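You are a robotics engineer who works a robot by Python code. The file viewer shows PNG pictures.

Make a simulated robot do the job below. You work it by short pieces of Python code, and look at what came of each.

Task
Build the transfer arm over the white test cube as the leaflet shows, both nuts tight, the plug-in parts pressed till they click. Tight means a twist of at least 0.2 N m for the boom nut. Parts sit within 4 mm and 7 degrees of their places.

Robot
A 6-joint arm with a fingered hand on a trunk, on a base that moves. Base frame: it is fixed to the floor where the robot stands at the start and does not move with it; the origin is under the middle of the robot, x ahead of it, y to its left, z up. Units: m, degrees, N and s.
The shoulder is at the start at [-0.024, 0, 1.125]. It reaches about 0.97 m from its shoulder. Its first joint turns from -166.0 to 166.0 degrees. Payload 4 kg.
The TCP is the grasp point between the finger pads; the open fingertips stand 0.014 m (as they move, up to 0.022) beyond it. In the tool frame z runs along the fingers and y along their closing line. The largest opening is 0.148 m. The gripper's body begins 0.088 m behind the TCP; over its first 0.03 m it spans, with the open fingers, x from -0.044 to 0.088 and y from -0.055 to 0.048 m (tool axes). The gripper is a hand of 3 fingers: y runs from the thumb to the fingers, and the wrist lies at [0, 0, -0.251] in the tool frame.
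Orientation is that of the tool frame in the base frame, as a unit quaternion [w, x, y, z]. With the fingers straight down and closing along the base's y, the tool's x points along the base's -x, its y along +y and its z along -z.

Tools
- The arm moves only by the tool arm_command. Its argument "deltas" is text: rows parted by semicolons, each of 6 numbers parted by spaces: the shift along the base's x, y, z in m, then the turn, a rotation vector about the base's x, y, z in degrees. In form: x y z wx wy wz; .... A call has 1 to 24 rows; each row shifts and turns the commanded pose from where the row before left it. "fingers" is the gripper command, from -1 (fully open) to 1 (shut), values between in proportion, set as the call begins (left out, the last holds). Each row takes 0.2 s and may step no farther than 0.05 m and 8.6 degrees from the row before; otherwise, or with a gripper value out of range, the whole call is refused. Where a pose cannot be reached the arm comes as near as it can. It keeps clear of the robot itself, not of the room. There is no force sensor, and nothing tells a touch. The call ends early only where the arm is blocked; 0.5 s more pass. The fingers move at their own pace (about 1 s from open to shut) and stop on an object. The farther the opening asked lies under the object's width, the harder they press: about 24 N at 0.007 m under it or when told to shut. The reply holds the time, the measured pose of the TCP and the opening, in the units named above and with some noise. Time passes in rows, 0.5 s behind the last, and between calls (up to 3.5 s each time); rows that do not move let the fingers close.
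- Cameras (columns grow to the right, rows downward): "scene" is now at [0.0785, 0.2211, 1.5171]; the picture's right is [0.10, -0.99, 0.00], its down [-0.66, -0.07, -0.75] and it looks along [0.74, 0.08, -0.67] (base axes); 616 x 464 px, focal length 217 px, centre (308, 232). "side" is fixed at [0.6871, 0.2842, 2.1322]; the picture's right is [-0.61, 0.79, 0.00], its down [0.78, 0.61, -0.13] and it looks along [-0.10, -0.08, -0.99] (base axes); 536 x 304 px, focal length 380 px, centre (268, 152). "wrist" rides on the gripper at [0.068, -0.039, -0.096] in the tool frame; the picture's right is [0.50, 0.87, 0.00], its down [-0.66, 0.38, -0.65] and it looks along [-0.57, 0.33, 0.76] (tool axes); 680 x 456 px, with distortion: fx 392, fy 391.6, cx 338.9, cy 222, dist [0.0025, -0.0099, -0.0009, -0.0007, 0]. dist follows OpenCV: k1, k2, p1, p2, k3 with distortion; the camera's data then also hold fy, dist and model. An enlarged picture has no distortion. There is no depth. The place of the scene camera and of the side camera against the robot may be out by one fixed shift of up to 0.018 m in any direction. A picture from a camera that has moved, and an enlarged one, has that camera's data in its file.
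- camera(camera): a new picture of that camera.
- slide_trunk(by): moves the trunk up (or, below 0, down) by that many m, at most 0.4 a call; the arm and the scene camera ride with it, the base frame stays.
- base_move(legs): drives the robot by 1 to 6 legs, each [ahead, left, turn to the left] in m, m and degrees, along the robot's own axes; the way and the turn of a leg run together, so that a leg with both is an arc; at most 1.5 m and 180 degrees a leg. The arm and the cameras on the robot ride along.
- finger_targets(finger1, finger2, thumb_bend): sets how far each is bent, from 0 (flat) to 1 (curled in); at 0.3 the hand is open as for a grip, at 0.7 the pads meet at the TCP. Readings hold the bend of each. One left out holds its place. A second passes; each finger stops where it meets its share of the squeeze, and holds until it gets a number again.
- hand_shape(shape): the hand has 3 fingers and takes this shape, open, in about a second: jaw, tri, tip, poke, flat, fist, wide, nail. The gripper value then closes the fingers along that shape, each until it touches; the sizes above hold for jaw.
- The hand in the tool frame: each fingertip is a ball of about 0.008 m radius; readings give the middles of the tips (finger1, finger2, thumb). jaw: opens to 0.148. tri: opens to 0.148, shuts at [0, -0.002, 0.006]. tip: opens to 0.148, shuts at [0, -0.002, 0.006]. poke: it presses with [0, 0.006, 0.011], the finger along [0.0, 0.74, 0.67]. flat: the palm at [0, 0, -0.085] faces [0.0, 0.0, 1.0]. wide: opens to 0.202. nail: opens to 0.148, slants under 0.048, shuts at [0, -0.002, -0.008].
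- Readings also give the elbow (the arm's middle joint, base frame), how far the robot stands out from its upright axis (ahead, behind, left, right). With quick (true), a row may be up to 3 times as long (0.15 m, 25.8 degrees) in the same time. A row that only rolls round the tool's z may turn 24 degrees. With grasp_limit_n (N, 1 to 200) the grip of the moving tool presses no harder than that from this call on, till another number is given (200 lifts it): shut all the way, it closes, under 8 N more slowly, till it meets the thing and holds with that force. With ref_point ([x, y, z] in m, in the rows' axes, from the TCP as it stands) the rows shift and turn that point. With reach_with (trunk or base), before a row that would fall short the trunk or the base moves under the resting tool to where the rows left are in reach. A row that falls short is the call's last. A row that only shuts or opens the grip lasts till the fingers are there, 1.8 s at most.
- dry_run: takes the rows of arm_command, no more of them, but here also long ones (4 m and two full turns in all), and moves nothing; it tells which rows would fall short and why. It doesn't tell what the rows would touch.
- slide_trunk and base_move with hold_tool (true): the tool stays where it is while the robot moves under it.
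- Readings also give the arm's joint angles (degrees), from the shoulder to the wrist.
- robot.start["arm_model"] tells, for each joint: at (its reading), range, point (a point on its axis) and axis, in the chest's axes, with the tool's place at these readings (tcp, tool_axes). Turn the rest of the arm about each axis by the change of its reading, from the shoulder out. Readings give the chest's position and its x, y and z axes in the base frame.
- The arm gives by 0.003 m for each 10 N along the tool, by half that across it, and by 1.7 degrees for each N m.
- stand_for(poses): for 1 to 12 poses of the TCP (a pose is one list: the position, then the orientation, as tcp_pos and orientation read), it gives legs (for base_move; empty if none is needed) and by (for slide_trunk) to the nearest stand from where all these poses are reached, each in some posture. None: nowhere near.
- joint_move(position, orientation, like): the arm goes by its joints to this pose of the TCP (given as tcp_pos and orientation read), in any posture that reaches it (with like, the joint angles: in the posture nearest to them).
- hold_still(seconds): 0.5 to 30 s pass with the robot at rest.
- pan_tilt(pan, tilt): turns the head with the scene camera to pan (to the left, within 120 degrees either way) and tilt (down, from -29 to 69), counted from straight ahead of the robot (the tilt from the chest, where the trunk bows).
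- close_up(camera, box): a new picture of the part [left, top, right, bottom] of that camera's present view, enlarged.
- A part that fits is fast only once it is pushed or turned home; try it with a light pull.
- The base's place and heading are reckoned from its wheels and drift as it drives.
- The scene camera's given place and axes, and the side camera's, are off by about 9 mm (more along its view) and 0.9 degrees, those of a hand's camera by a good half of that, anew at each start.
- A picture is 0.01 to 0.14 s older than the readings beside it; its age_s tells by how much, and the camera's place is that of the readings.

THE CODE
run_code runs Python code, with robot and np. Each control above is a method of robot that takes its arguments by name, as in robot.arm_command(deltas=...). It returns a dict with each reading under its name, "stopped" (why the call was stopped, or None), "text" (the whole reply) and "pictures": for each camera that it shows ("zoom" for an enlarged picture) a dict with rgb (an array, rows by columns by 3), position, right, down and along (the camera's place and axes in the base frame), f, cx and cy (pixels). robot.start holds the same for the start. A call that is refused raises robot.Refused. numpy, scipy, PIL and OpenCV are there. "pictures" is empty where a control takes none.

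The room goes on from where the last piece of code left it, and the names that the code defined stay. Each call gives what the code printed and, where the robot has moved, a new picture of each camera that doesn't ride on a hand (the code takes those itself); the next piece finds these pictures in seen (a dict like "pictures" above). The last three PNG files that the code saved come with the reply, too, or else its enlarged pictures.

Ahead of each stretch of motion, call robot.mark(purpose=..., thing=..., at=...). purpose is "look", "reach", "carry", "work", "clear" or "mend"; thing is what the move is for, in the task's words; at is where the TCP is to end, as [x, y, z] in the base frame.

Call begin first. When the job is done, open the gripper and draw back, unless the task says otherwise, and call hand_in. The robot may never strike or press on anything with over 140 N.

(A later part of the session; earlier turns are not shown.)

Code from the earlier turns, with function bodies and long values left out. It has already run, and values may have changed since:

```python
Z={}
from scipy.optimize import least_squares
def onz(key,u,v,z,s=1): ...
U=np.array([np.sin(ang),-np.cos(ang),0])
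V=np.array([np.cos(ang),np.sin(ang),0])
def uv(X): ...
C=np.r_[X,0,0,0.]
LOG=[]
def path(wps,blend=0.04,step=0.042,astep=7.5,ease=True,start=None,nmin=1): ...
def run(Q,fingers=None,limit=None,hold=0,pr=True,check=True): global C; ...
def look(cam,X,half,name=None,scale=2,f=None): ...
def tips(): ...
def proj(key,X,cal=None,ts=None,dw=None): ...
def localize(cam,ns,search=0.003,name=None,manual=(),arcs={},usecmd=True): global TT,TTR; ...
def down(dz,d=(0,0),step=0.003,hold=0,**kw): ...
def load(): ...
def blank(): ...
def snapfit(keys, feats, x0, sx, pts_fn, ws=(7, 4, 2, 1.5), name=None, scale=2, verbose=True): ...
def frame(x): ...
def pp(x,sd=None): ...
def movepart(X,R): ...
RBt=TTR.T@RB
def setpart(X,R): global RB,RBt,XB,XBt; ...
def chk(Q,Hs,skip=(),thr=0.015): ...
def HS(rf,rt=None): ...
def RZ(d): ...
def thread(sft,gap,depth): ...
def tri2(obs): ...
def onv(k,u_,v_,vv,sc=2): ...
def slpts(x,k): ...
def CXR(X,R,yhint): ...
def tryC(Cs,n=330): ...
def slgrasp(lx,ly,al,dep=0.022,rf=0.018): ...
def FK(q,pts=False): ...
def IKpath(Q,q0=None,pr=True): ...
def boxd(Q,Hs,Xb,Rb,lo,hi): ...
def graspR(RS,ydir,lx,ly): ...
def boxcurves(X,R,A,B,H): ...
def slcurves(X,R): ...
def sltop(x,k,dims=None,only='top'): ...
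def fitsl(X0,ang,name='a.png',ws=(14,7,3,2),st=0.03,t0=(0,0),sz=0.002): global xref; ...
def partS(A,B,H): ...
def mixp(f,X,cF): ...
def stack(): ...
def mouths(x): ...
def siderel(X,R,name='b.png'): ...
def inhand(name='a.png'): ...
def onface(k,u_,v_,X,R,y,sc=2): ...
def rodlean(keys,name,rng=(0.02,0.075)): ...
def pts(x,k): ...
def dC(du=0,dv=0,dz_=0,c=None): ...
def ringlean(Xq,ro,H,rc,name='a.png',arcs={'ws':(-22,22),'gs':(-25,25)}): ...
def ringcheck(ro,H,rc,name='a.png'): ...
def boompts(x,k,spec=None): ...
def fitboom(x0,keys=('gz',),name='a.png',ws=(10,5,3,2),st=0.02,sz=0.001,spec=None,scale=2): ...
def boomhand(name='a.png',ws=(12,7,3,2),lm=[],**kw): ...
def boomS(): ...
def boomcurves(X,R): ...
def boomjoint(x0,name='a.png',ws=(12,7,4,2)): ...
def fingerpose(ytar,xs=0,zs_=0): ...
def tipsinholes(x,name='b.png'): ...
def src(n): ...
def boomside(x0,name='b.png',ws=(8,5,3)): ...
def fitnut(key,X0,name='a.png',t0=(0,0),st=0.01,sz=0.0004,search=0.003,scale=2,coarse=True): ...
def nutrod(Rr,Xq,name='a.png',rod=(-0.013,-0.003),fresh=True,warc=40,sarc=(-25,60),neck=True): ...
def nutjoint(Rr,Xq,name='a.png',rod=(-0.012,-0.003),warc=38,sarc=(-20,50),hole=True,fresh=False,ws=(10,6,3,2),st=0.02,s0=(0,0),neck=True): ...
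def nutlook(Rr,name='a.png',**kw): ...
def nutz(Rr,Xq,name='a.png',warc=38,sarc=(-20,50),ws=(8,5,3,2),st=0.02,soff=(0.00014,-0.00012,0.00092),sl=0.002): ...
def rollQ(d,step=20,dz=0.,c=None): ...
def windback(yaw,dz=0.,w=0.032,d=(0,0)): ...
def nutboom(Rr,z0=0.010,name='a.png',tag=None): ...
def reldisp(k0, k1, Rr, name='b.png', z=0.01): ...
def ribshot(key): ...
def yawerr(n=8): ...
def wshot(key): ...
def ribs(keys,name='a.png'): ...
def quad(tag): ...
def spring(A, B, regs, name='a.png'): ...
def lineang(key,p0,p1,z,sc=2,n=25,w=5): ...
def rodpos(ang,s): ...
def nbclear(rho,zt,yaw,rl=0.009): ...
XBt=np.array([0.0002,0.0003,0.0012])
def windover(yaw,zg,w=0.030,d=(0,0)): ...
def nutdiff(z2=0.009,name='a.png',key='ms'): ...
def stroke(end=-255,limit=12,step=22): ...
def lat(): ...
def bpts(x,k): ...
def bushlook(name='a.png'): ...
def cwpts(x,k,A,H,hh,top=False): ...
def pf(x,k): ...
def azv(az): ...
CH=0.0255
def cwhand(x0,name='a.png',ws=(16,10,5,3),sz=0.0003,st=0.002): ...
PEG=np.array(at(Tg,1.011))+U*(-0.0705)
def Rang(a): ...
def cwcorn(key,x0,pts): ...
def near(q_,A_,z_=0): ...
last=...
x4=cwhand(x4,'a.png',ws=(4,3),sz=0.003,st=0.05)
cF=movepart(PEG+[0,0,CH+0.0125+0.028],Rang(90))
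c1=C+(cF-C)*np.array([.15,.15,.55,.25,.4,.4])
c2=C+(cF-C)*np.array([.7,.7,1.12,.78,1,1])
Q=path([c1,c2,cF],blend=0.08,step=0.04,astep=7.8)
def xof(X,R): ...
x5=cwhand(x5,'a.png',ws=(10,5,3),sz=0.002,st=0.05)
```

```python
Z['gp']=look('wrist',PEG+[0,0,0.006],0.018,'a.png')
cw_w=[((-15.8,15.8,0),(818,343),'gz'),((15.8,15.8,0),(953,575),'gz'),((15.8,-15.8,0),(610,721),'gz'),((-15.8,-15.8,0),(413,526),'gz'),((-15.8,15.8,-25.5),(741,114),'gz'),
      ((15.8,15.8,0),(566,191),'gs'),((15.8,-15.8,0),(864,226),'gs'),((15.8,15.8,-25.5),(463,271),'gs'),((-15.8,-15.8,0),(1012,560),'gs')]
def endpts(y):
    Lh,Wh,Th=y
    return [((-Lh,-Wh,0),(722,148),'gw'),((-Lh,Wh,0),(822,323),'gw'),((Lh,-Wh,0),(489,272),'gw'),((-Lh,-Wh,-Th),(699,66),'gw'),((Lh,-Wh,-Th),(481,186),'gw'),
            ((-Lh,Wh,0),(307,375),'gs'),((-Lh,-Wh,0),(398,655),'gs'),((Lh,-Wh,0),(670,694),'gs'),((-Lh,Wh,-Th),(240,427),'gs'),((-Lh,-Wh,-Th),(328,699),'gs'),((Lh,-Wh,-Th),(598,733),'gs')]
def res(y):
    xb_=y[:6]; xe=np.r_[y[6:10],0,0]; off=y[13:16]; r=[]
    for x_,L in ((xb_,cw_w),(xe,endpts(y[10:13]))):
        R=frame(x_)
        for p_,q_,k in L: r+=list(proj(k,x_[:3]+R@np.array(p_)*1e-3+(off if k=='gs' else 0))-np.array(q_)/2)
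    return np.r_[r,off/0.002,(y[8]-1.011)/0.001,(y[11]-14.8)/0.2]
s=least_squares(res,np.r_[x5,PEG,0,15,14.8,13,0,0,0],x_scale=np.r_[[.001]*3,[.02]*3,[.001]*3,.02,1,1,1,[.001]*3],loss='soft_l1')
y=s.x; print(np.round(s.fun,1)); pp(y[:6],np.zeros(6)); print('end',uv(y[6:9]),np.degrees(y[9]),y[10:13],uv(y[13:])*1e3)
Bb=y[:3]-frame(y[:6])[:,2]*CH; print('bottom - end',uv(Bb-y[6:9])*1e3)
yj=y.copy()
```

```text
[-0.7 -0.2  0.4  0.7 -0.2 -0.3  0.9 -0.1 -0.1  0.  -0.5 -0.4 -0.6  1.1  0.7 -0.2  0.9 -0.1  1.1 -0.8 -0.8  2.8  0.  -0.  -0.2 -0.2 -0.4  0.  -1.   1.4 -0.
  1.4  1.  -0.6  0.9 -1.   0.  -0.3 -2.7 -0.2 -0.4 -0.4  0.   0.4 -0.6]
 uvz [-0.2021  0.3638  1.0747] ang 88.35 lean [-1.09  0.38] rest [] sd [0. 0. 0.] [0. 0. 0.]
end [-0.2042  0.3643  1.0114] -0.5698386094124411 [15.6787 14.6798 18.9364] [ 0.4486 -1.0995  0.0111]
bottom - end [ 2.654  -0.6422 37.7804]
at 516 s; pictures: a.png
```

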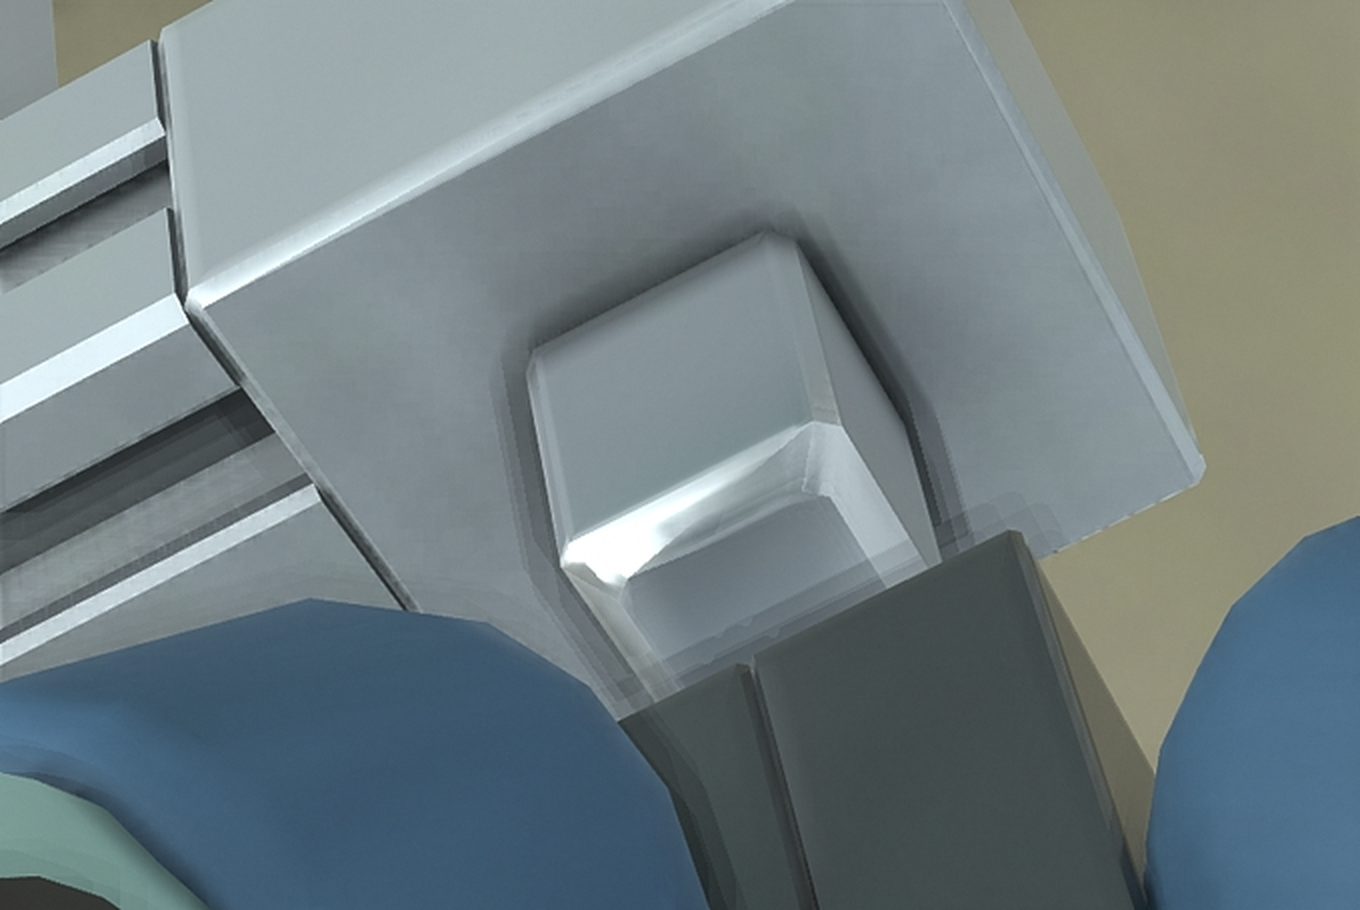

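```python
xe=np.r_[yj[6:10],0,0]; Re=frame(xe)
def ld(k,A_,B_,q_):
    a_,b_=proj(k,A_),proj(k,B_); d_=(b_-a_)/np.linalg.norm(b_-a_); e_=np.array(q_)/2-a_; return d_[0]*e_[1]-d_[1]*e_[0]
def res(y):
    cu,cv,hw,hs,ht,tw=y; Pp=lambda a_,b_,c_: xe[:3]+Re@np.array([cu+a_,cv+b_,c_])*1e-3
    L=[((-hw,-hw,0),(hw,-hw,0),[(537,349),(766,232)]),((-hw,-hw,0),(-hw,hw,0),[(795,235),(905,425)]),((-hw,-hw,hs),(hw,-hw,hs),[(568,542),(811,421)]),((-hw,-hw,hs),(-hw,hw,hs),[(842,427),(928,568)]),
       ((hw,-hw,hs),(hw,hw,hs),[(561,567),(655,702)]),((-tw,-tw,ht),(tw,-tw,ht),[(628,577),(802,490)]),((-tw,-tw,ht),(-tw,tw,ht),[(828,497),(884,585)]),((tw,-tw,ht),(tw,tw,ht),[(622,597),(675,685)])]
    return [ld('gp',Pp(*a_),Pp(*b_),q_) for a_,b_,qs in L for q_ in qs]
s=least_squares(res,[0,0,5.8,11,12.5,4.5]); print(np.round(s.x,2),np.round(s.fun,1))
pg=s.x; PEGm=xe[:3]+Re@np.array([pg[0],pg[1],0])*1e-3; print(uv(PEGm),uv(Bb-PEGm)*1e3)
# hole size
def pts_h(x,k): return cwpts(x[:6],k,0.0158,CH,x[6])
xh,sd=snapfit(['gz'],None,np.r_[yj[:6],0.0062],[.002,.002,.0005,.03,.02,.02,.001],pts_h,ws=(5,3),name='a.png'); pp(xh,sd)
```

```text
[ 0.16  0.69  6.08 12.44 13.89  4.49] [ 0.2 -0.6 -1.4 -0.2  0.5 -0.3  0.6  0.5 -0.3 -0.   0.2  0.1  0.5 -0.  -1.5  1.8]
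[-0.2041  0.365   1.0114] [ 2.4826 -1.329  37.7804]
 snap n [70] median px 0.29
 uvz [-0.2023  0.3629  1.0753] ang 88.49 lean [-1.05 -0.02] rest [6.24] sd [0.31 0.06 0.26] [0.3  0.29 0.37]
at 516 s; pictures: a.png
```

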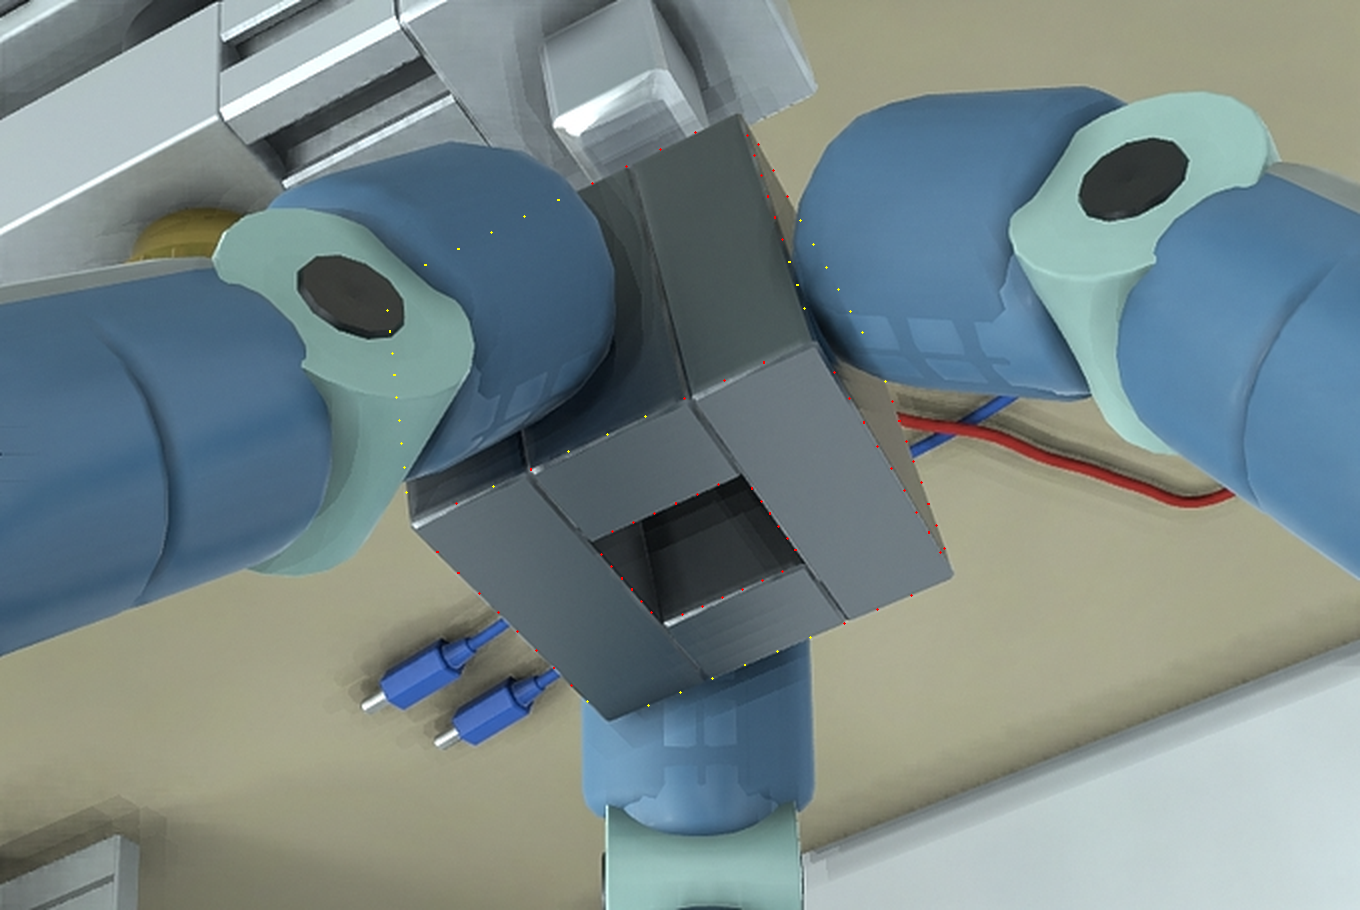

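```python
xm=(yj[:6]+xh[:6])/2; xm[:3]=yj[:3]*0.7+xh[:3]*0.3
setpart(xm[:3],frame(xm))
PEGm=xe[:3]+Re@np.array([0.0001,0.0003,0])
cF=movepart(PEGm+[0,0,CH+0.018]-0.0005*U,Rang(89.6))
print(cF-C)
run(path([C+(cF-C)*[.9,.9,.5,1,1,1],cF],blend=0.005,step=0.012))
localize('wrist',[])
x6=xof(TT+TTR@XBt,TTR@RBt); pp(x6,np.zeros(6))
Z['gw']=look('wrist',PEG+[0,0,0.02],0.04,'b.png')
Z['gs']=look('scene',PEG+[0,0,0.02],0.04,'c.png')
x6=cwhand(x6,'a.png',ws=(8,5,3),sz=0.001,st=0.03)
```

```text
[-0.      0.0026 -0.0199  1.074   1.248   0.3925]
t=517.2 tcp [0.2628 0.3267 1.0495] err mm [ 2.61 -2.69 -0.45] yaw -35.03 (-34.93) tilt [ 9.84 -9.58] w 0.0137 stop None
 resid [0. 0. 0. 0. 0. 0.]
 true tcp uvz [-0.211   0.3588  1.0501] yaw -34.75 tilt [ 9.89 -9.53] true-cmd [ 2.17 -2.86  0.14]
 uvz [-0.2048  0.3651  1.0551] ang 89.51 lean [-0.05 -0.05] rest [] sd [0. 0. 0.] [0. 0. 0.]
 snap n [69] median px 0.29
 uvz [-0.205   0.3642  1.0558] ang 89.42 lean [0.33 0.01] rest [] sd [0.31 0.07 0.26] [0.28 0.38 0.37]
 in tool [-8.19  2.29 -5.02]
at 517 s; pictures: scene, side, b.png, c.png, a.png
```

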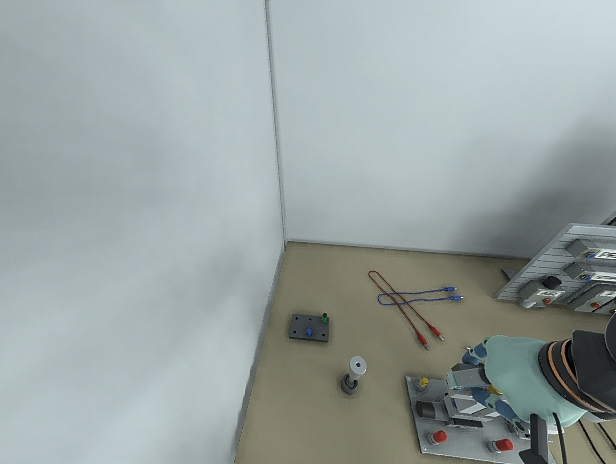

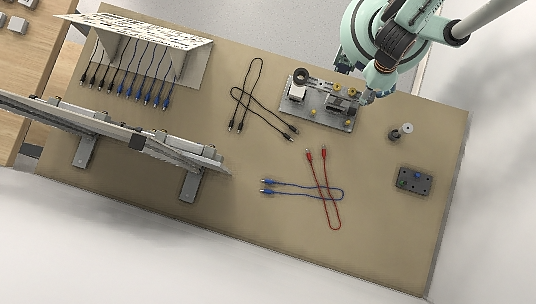

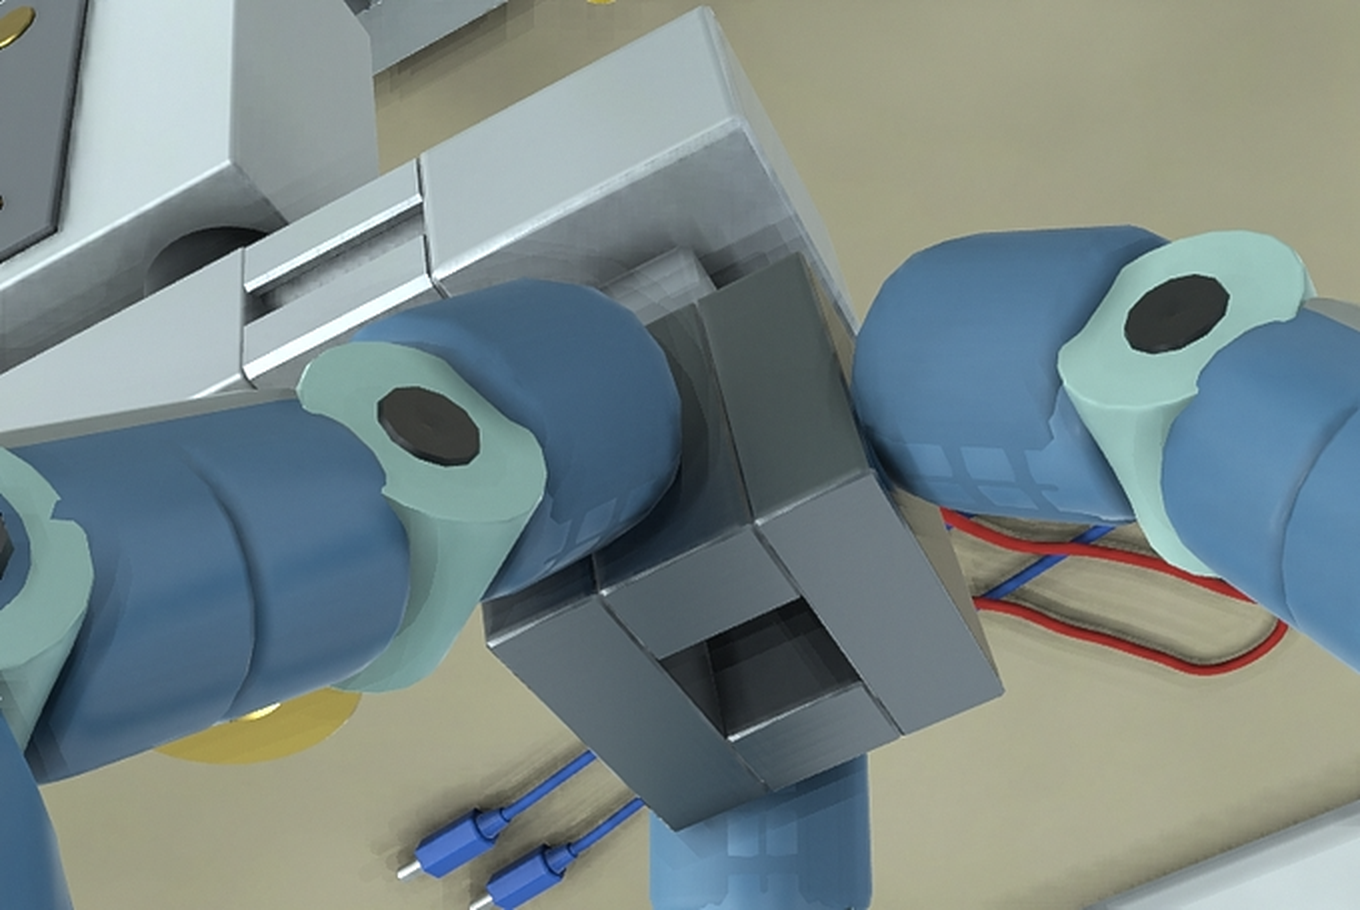

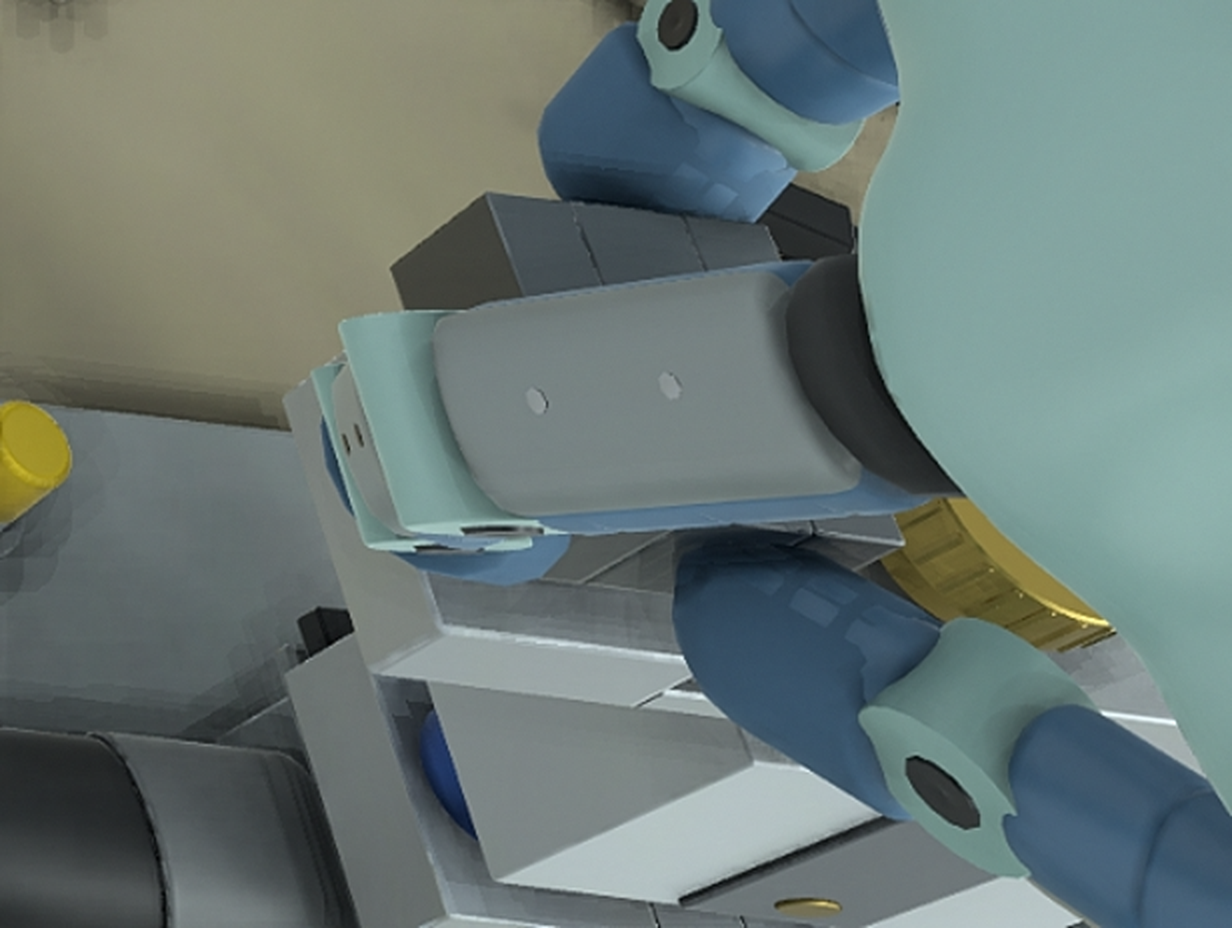

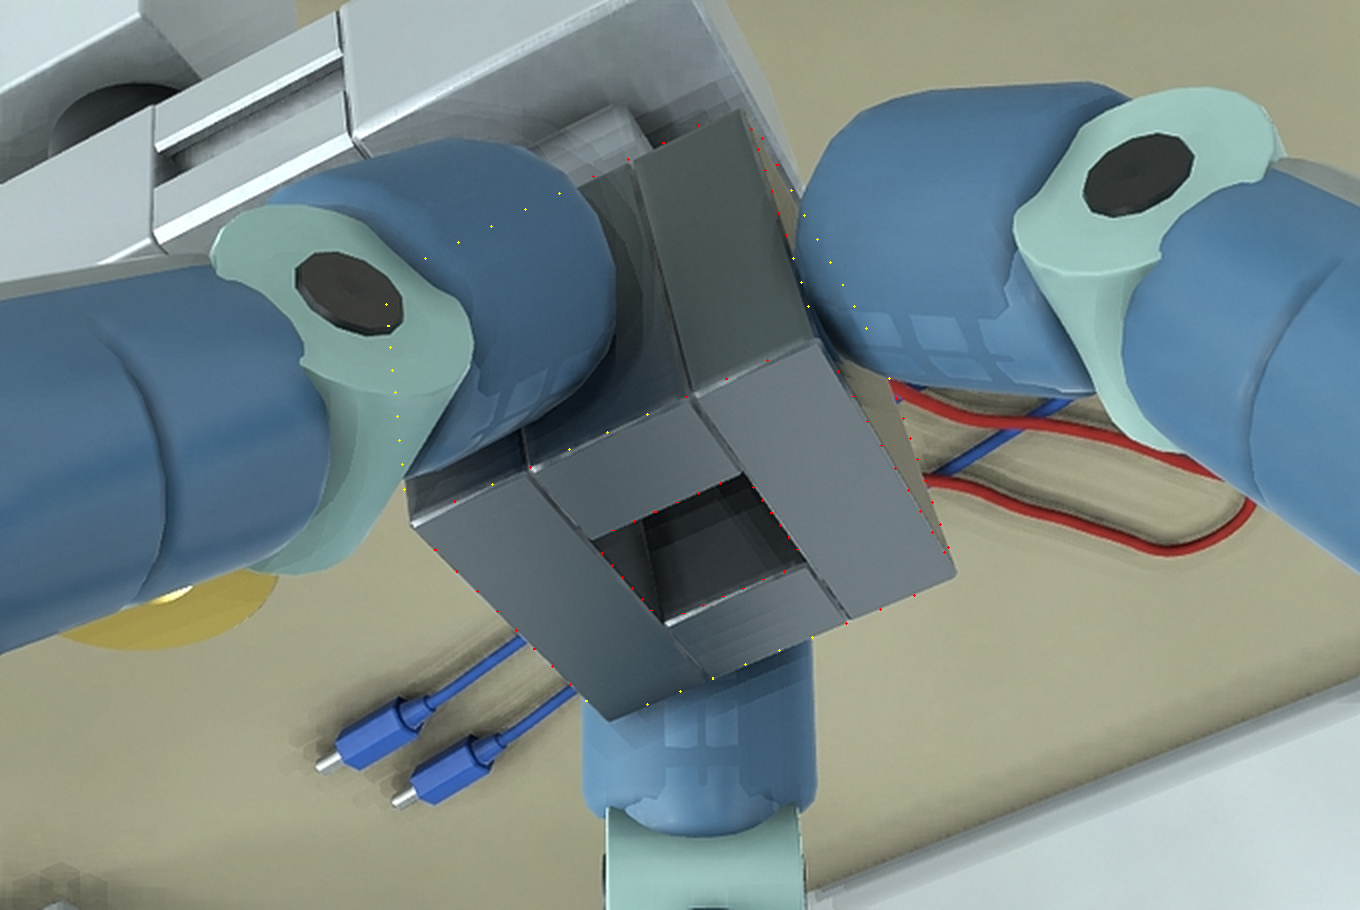

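```python
def cwjoint(cwL,endL,x0):
    def res(y):
        xb_=y[:6]; xe=np.r_[y[6:10],0,0]; off=y[10:13]; r=[]
        for x_,L in ((xb_,cwL),(xe,endL)):
            R=frame(x_)
            for p_,q_,k in L: r+=list(proj(k,x_[:3]+R@np.array(p_)*1e-3+(off if k=='gs' else 0))-np.array(q_)/2)
        return np.r_[r,off/0.002,(y[8]-1.011)/0.001]
    s=least_squares(res,np.r_[x0,PEG,0,0,0,0],x_scale=np.r_[[.001]*3,[.02]*3,[.001]*3,.02,[.001]*3],loss='soft_l1')
    y=s.x; print(np.round(s.fun,1)); pp(y[:6],np.zeros(6)); print('end',uv(y[6:9]),np.degrees(y[9]),uv(y[10:])*1e3)
    Bb=y[:3]-frame(y[:6])[:,2]*CH; print('bottom - end',uv(Bb-y[6:9])*1e3); return y
Lh,Wh,Th=yj[10:13]
cwL=[((-15.8,15.8,0),(872,470),'gw'),((15.8,15.8,0),(1004,693),'gw'),((15.8,-15.8,0),(676,832),'gw'),((-15.8,-15.8,0),(487,644),'gw'),((-15.8,15.8,-25.5),(801,251),'gw'),
      ((15.8,15.8,0),(488,192),'gs'),((15.8,-15.8,0),(768,225),'gs'),((15.8,15.8,-25.5),(390,269),'gs'),((-15.8,-15.8,0),(904,546),'gs')]
endL=[((-Lh,-Wh,0),(740,120),'gw'),((Lh,-Wh,0),(432,281),'gw'),((-Lh,-Wh,-Th),(706,5),'gw'),((Lh,-Wh,-Th),(419,155),'gw'),
            ((-Lh,-Wh,0),(440,628),'gs'),((-Lh,Wh,-Th),(283,399),'gs'),((-Lh,-Wh,-Th),(371,673),'gs'),((Lh,-Wh,-Th),(636,706),'gs')]
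y6=cwjoint(cwL,endL,x6); blank()
```

```text
[ 0.1 -0.2  0.1  0.6 -0.6 -0.3  0.2  0.2 -0.1  0.1 -0.6  0.7 -0.9  0.5  0.1 -0.8  0.7 -0.1  0.4 -0.8 -0.2 -2.2 -0.5  0.6  0.5  1.1  0.4  1.6  0.5 -0.5 -0.2
 -0.5 -0.2 -0.2  0.2  0.3  0.4  0.4]
 uvz [-0.2047  0.3652  1.055 ] ang 89.49 lean [ 0.06 -0.03] rest [] sd [0. 0. 0.] [0. 0. 0.]
end [-0.2038  0.3626  1.0114] -0.49391395376858466 [-0.4333  0.5377  0.7598]
bottom - end [-0.9867  2.6044 18.0998]
at 517 s; pictures: n.png
```

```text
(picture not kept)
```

```python
Z['gp']=look('wrist',PEG+[0,0,0.004],0.016,'a.png')
for q_ in [(604,283),(678,247),(692,250),(716,288)]:
    print(q_,np.round(uv(onz('gw',np.array(q_)/2,1.0114)-y6[:3])*1e3,2))
```

```text
Traceback (most recent call last):
  File "code354", line 4, in <module>
    print(q_,np.round(uv(onz('gw',np.array(q_)/2,1.0114)-y6[:3])*1e3,2))
                         ~~~^^^^^^^^^^^^^^^^^^^^^^^^^^^^
TypeError: onz() missing 1 required positional argument: 'z'
at 517 s; pictures: a.png
```

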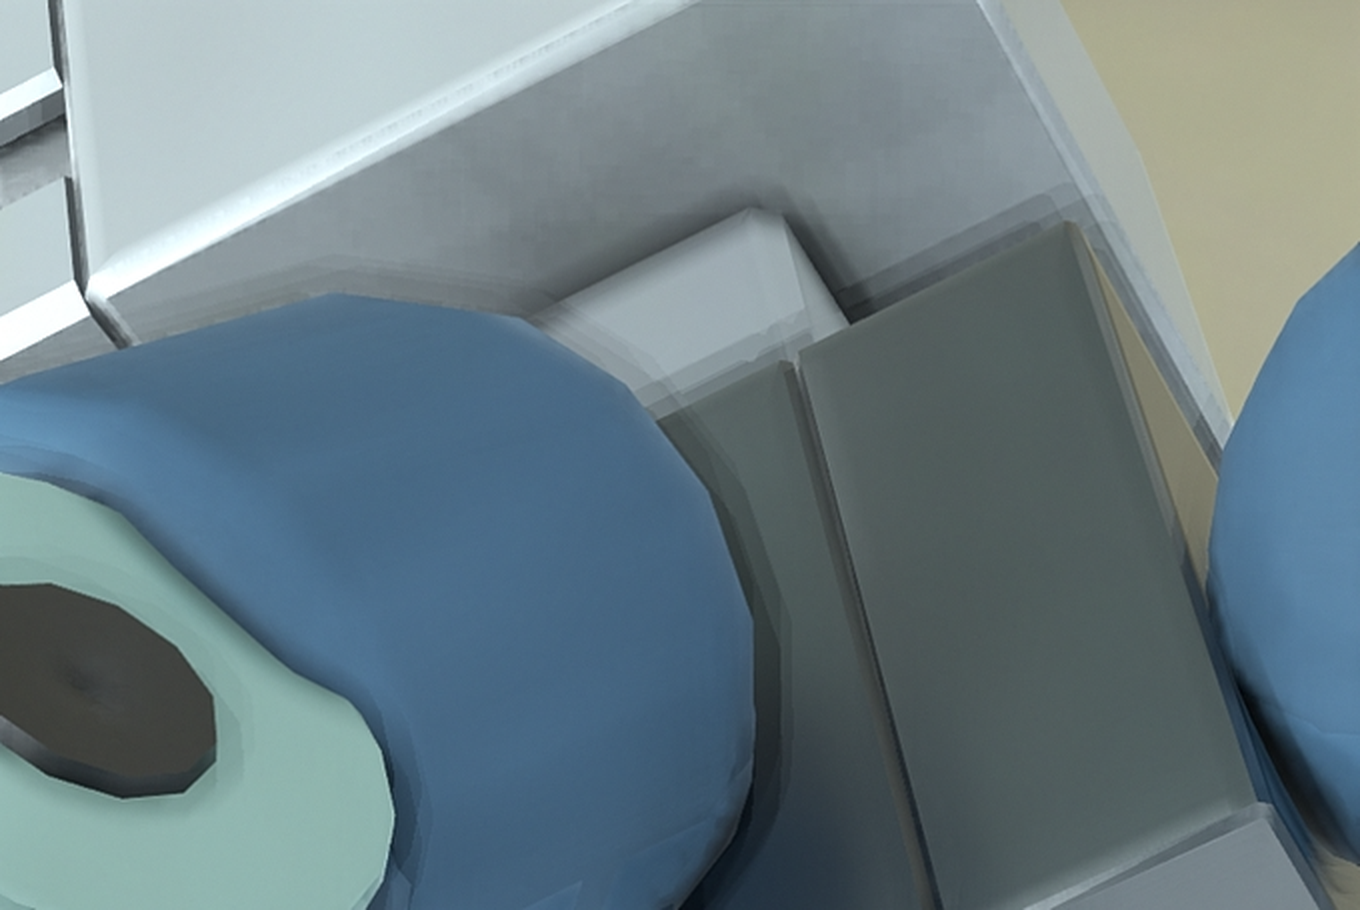

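```python
for q_ in [(565,299),(752,208),(781,216),(849,321)]:
    print(q_,np.round(uv(onz('gp',q_[0]/2,q_[1]/2,1.0114)-y6[:3])*1e3,2))
for q_ in [(660,420),(1066,222),(790,361)]:
    print(q_,np.round(uv(onz('gp',q_[0]/2,q_[1]/2,1.055-CH)-y6[:3])*1e3,2))
blank()
```

```text
(565, 299) [  3.03  -8.18 -43.61]
(752, 208) [ -4.27  -8.04 -43.61]
(781, 216) [ -4.98  -7.19 -43.61]
(849, 321) [ -5.02  -1.82 -43.61]
(660, 420) [ -1.91 -15.9  -25.51]
(1066, 222) [-15.75 -15.75 -25.51]
(790, 361) [ -6.33 -15.7  -25.51]
at 517 s; pictures: n.png
```

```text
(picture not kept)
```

```python
run(thread((-0.0009,0.0019),0.0042,0.005)); load(); tips()
localize('wrist',[])
x7=xof(TT+TTR@XBt,TTR@RBt); pp(x7,np.zeros(6))
Z['gw']=look('wrist',PEG+[0,0,0.015],0.035,'b.png')
Z['gs']=look('scene',PEG+[0,0,0.015],0.04,'c.png')
x7=cwhand(x7,'a.png',ws=(8,5,3),sz=0.001,st=0.03)
```

```text
t=518.4 tcp [0.2601 0.3246 1.0421] err mm [ 1.41 -3.3   1.36] yaw -35.20 (-34.93) tilt [ 9.85 -9.61] w 0.0137 stop None
z give mm -0.1 (~-0 N)
tips r [15.5 30.5 19.5] z [3.8 9.1 2.2] centre [-7.67  1.92] R-8 14.75 bend [0.66, 0.57, 0.61]
 resid [ 0. -0.  0.  0.  0.  0.]
 true tcp uvz [-0.2104  0.3563  1.0416] yaw -34.92 tilt [ 9.89 -9.56] true-cmd [ 1.5  -2.84  0.83]
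 uvz [-0.2042  0.3626  1.0466] ang 89.35 lean [-0.02 -0.07] rest [] sd [0. 0. 0.] [0. 0. 0.]
 snap n [70] median px 0.24
 uvz [-0.2043  0.3618  1.0472] ang 89.27 lean [-0.   -0.21] rest [] sd [0.29 0.06 0.24] [0.27 0.27 0.35]
 in tool [-8.29  2.36 -4.88]
at 518 s; pictures: scene, side, b.png, c.png, a.png
```

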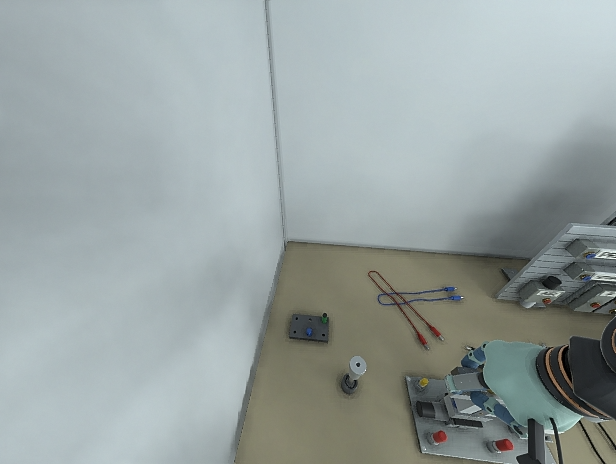

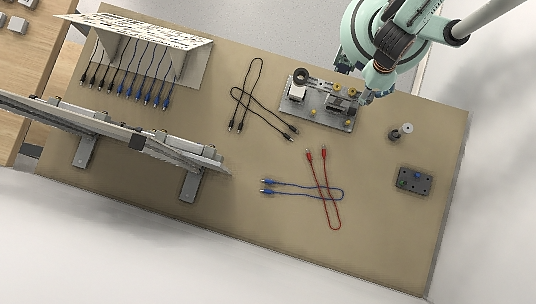

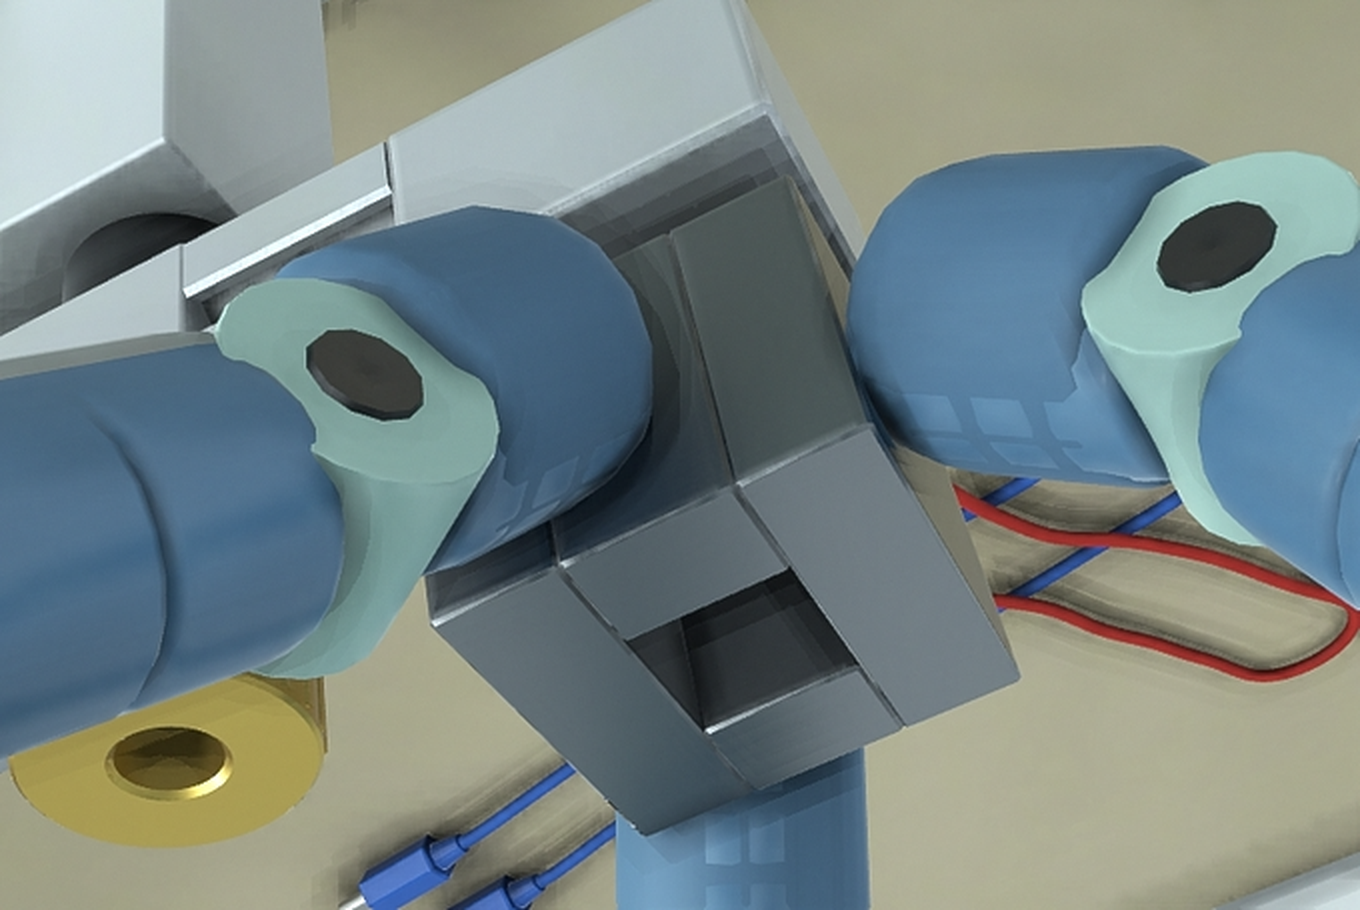

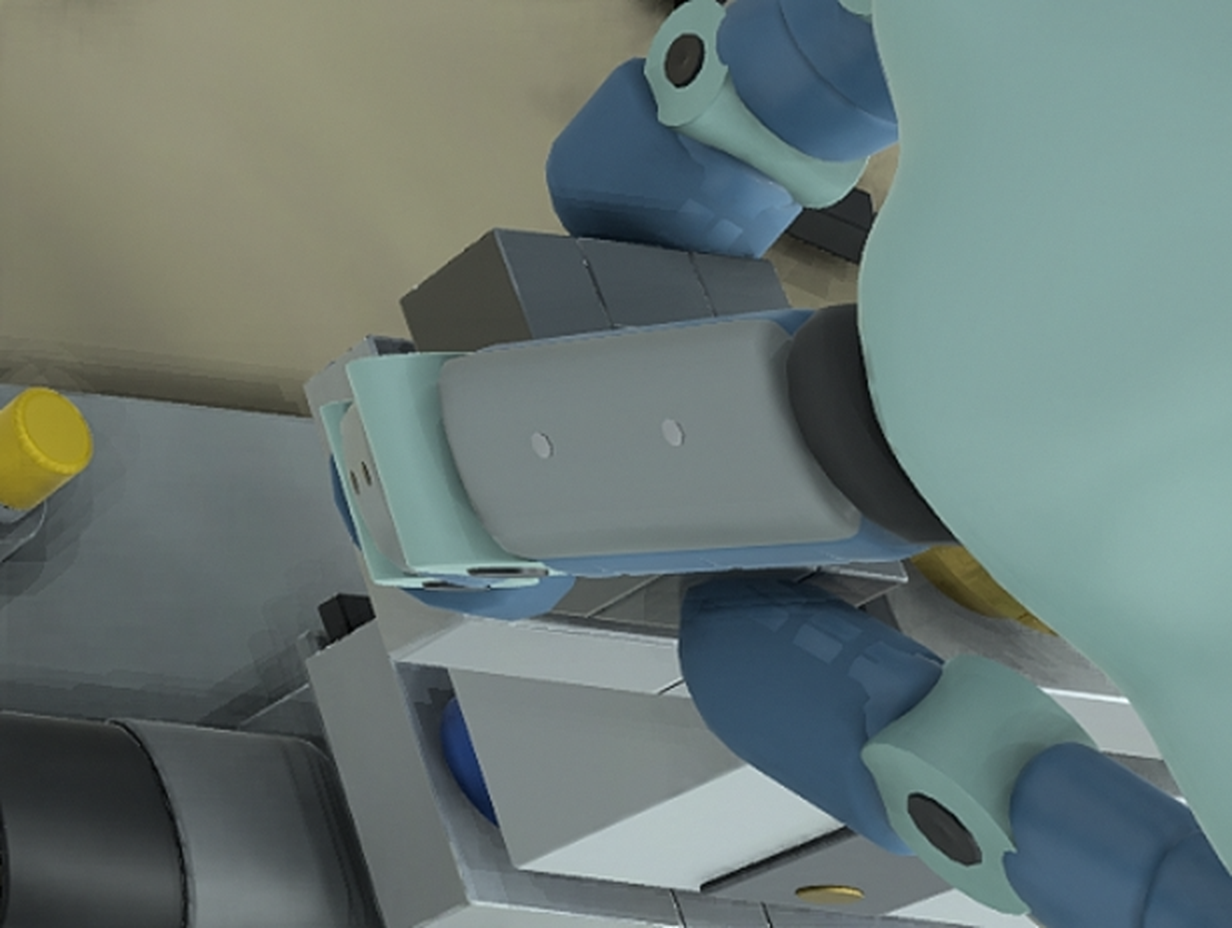

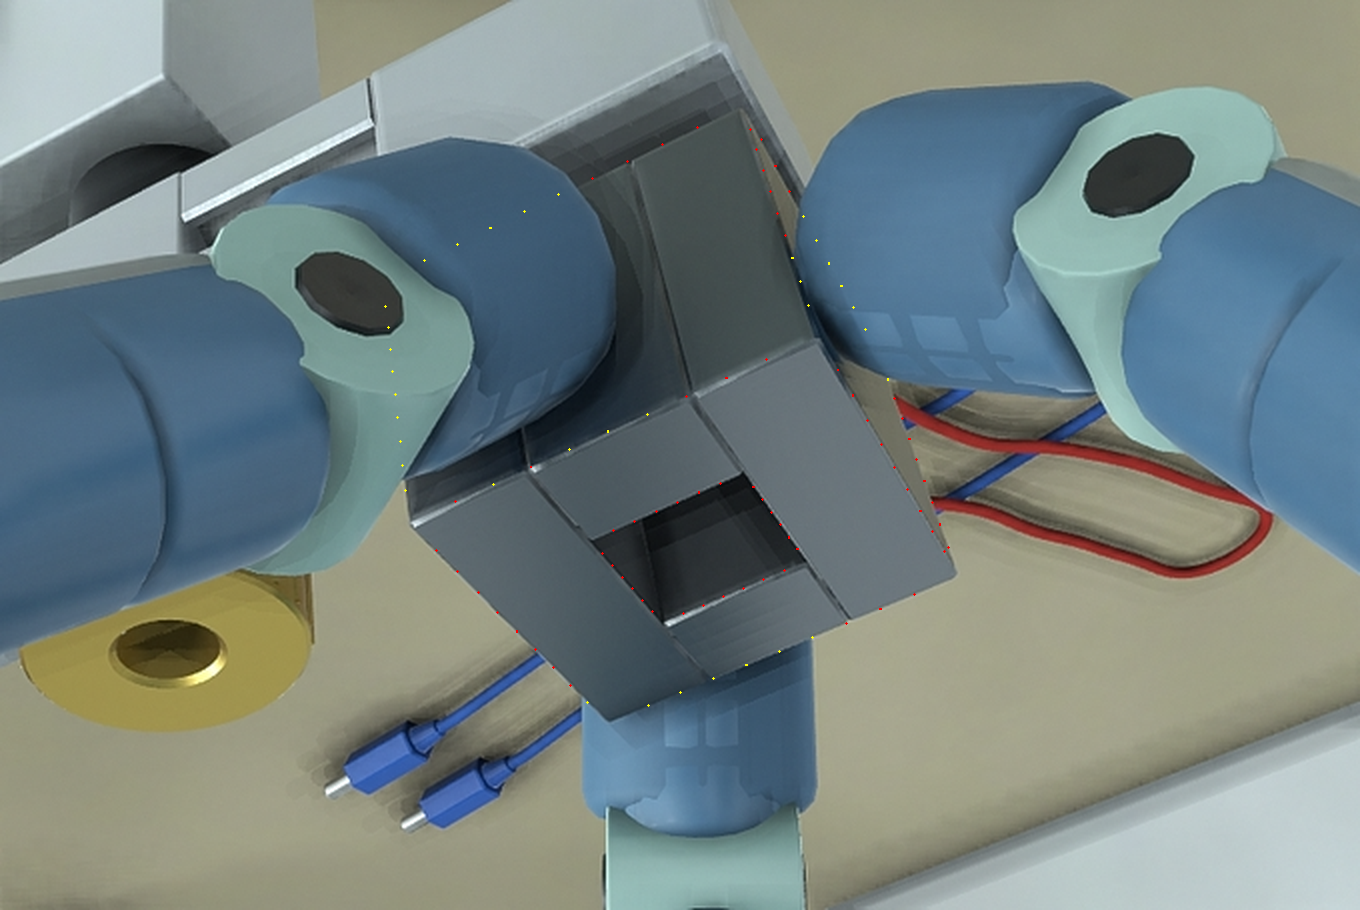

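```python
down(0.0120,step=0.004); load(); tips()
localize('wrist',[],usecmd=False)
x8=xof(TT+TTR@XBt,TTR@RBt); pp(x8,np.zeros(6))
Z['gw']=look('wrist',PEG+[0,0,0.0],0.025,'b.png')
Z['gs']=look('scene',PEG+[0,0,0.01],0.04,'c.png')
x8=cwhand(x8,'a.png',ws=(8,5,3),sz=0.001,st=0.03)
```

```text
t=519.3 tcp [0.2588 0.3253 1.0317] err mm [ 0.08 -2.56  2.9 ] yaw -35.01 (-34.93) tilt [ 9.91 -9.72] w 0.0133 stop None
z give mm 1.3 (~4 N)
tips r [15.5 30.5 19.2] z [3.8 9.1 1.2] centre [-7.62  2.16] R-8 14.68 bend [0.66, 0.57, 0.61]
 resid [ 0.  0. -0.  0.  0.  0.]
 true tcp uvz [-0.2107  0.3558  1.0309] yaw -34.73 tilt [ 9.96 -9.67] true-cmd [ 0.94 -2.71  2.12]
 uvz [-0.2045  0.3621  1.0359] ang 89.53 lean [-0.03 -0.21] rest [] sd [0. 0. 0.] [0. 0. 0.]
 snap n [69] median px 0.40
 uvz [-0.2049  0.3615  1.0375] ang 89.46 lean [ 0.31 -0.3 ] rest [] sd [0.34 0.07 0.26] [0.31 0.39 0.4 ]
 in tool [-8.22  2.86 -5.77]
at 519 s; pictures: scene, side, b.png, c.png, a.png
```

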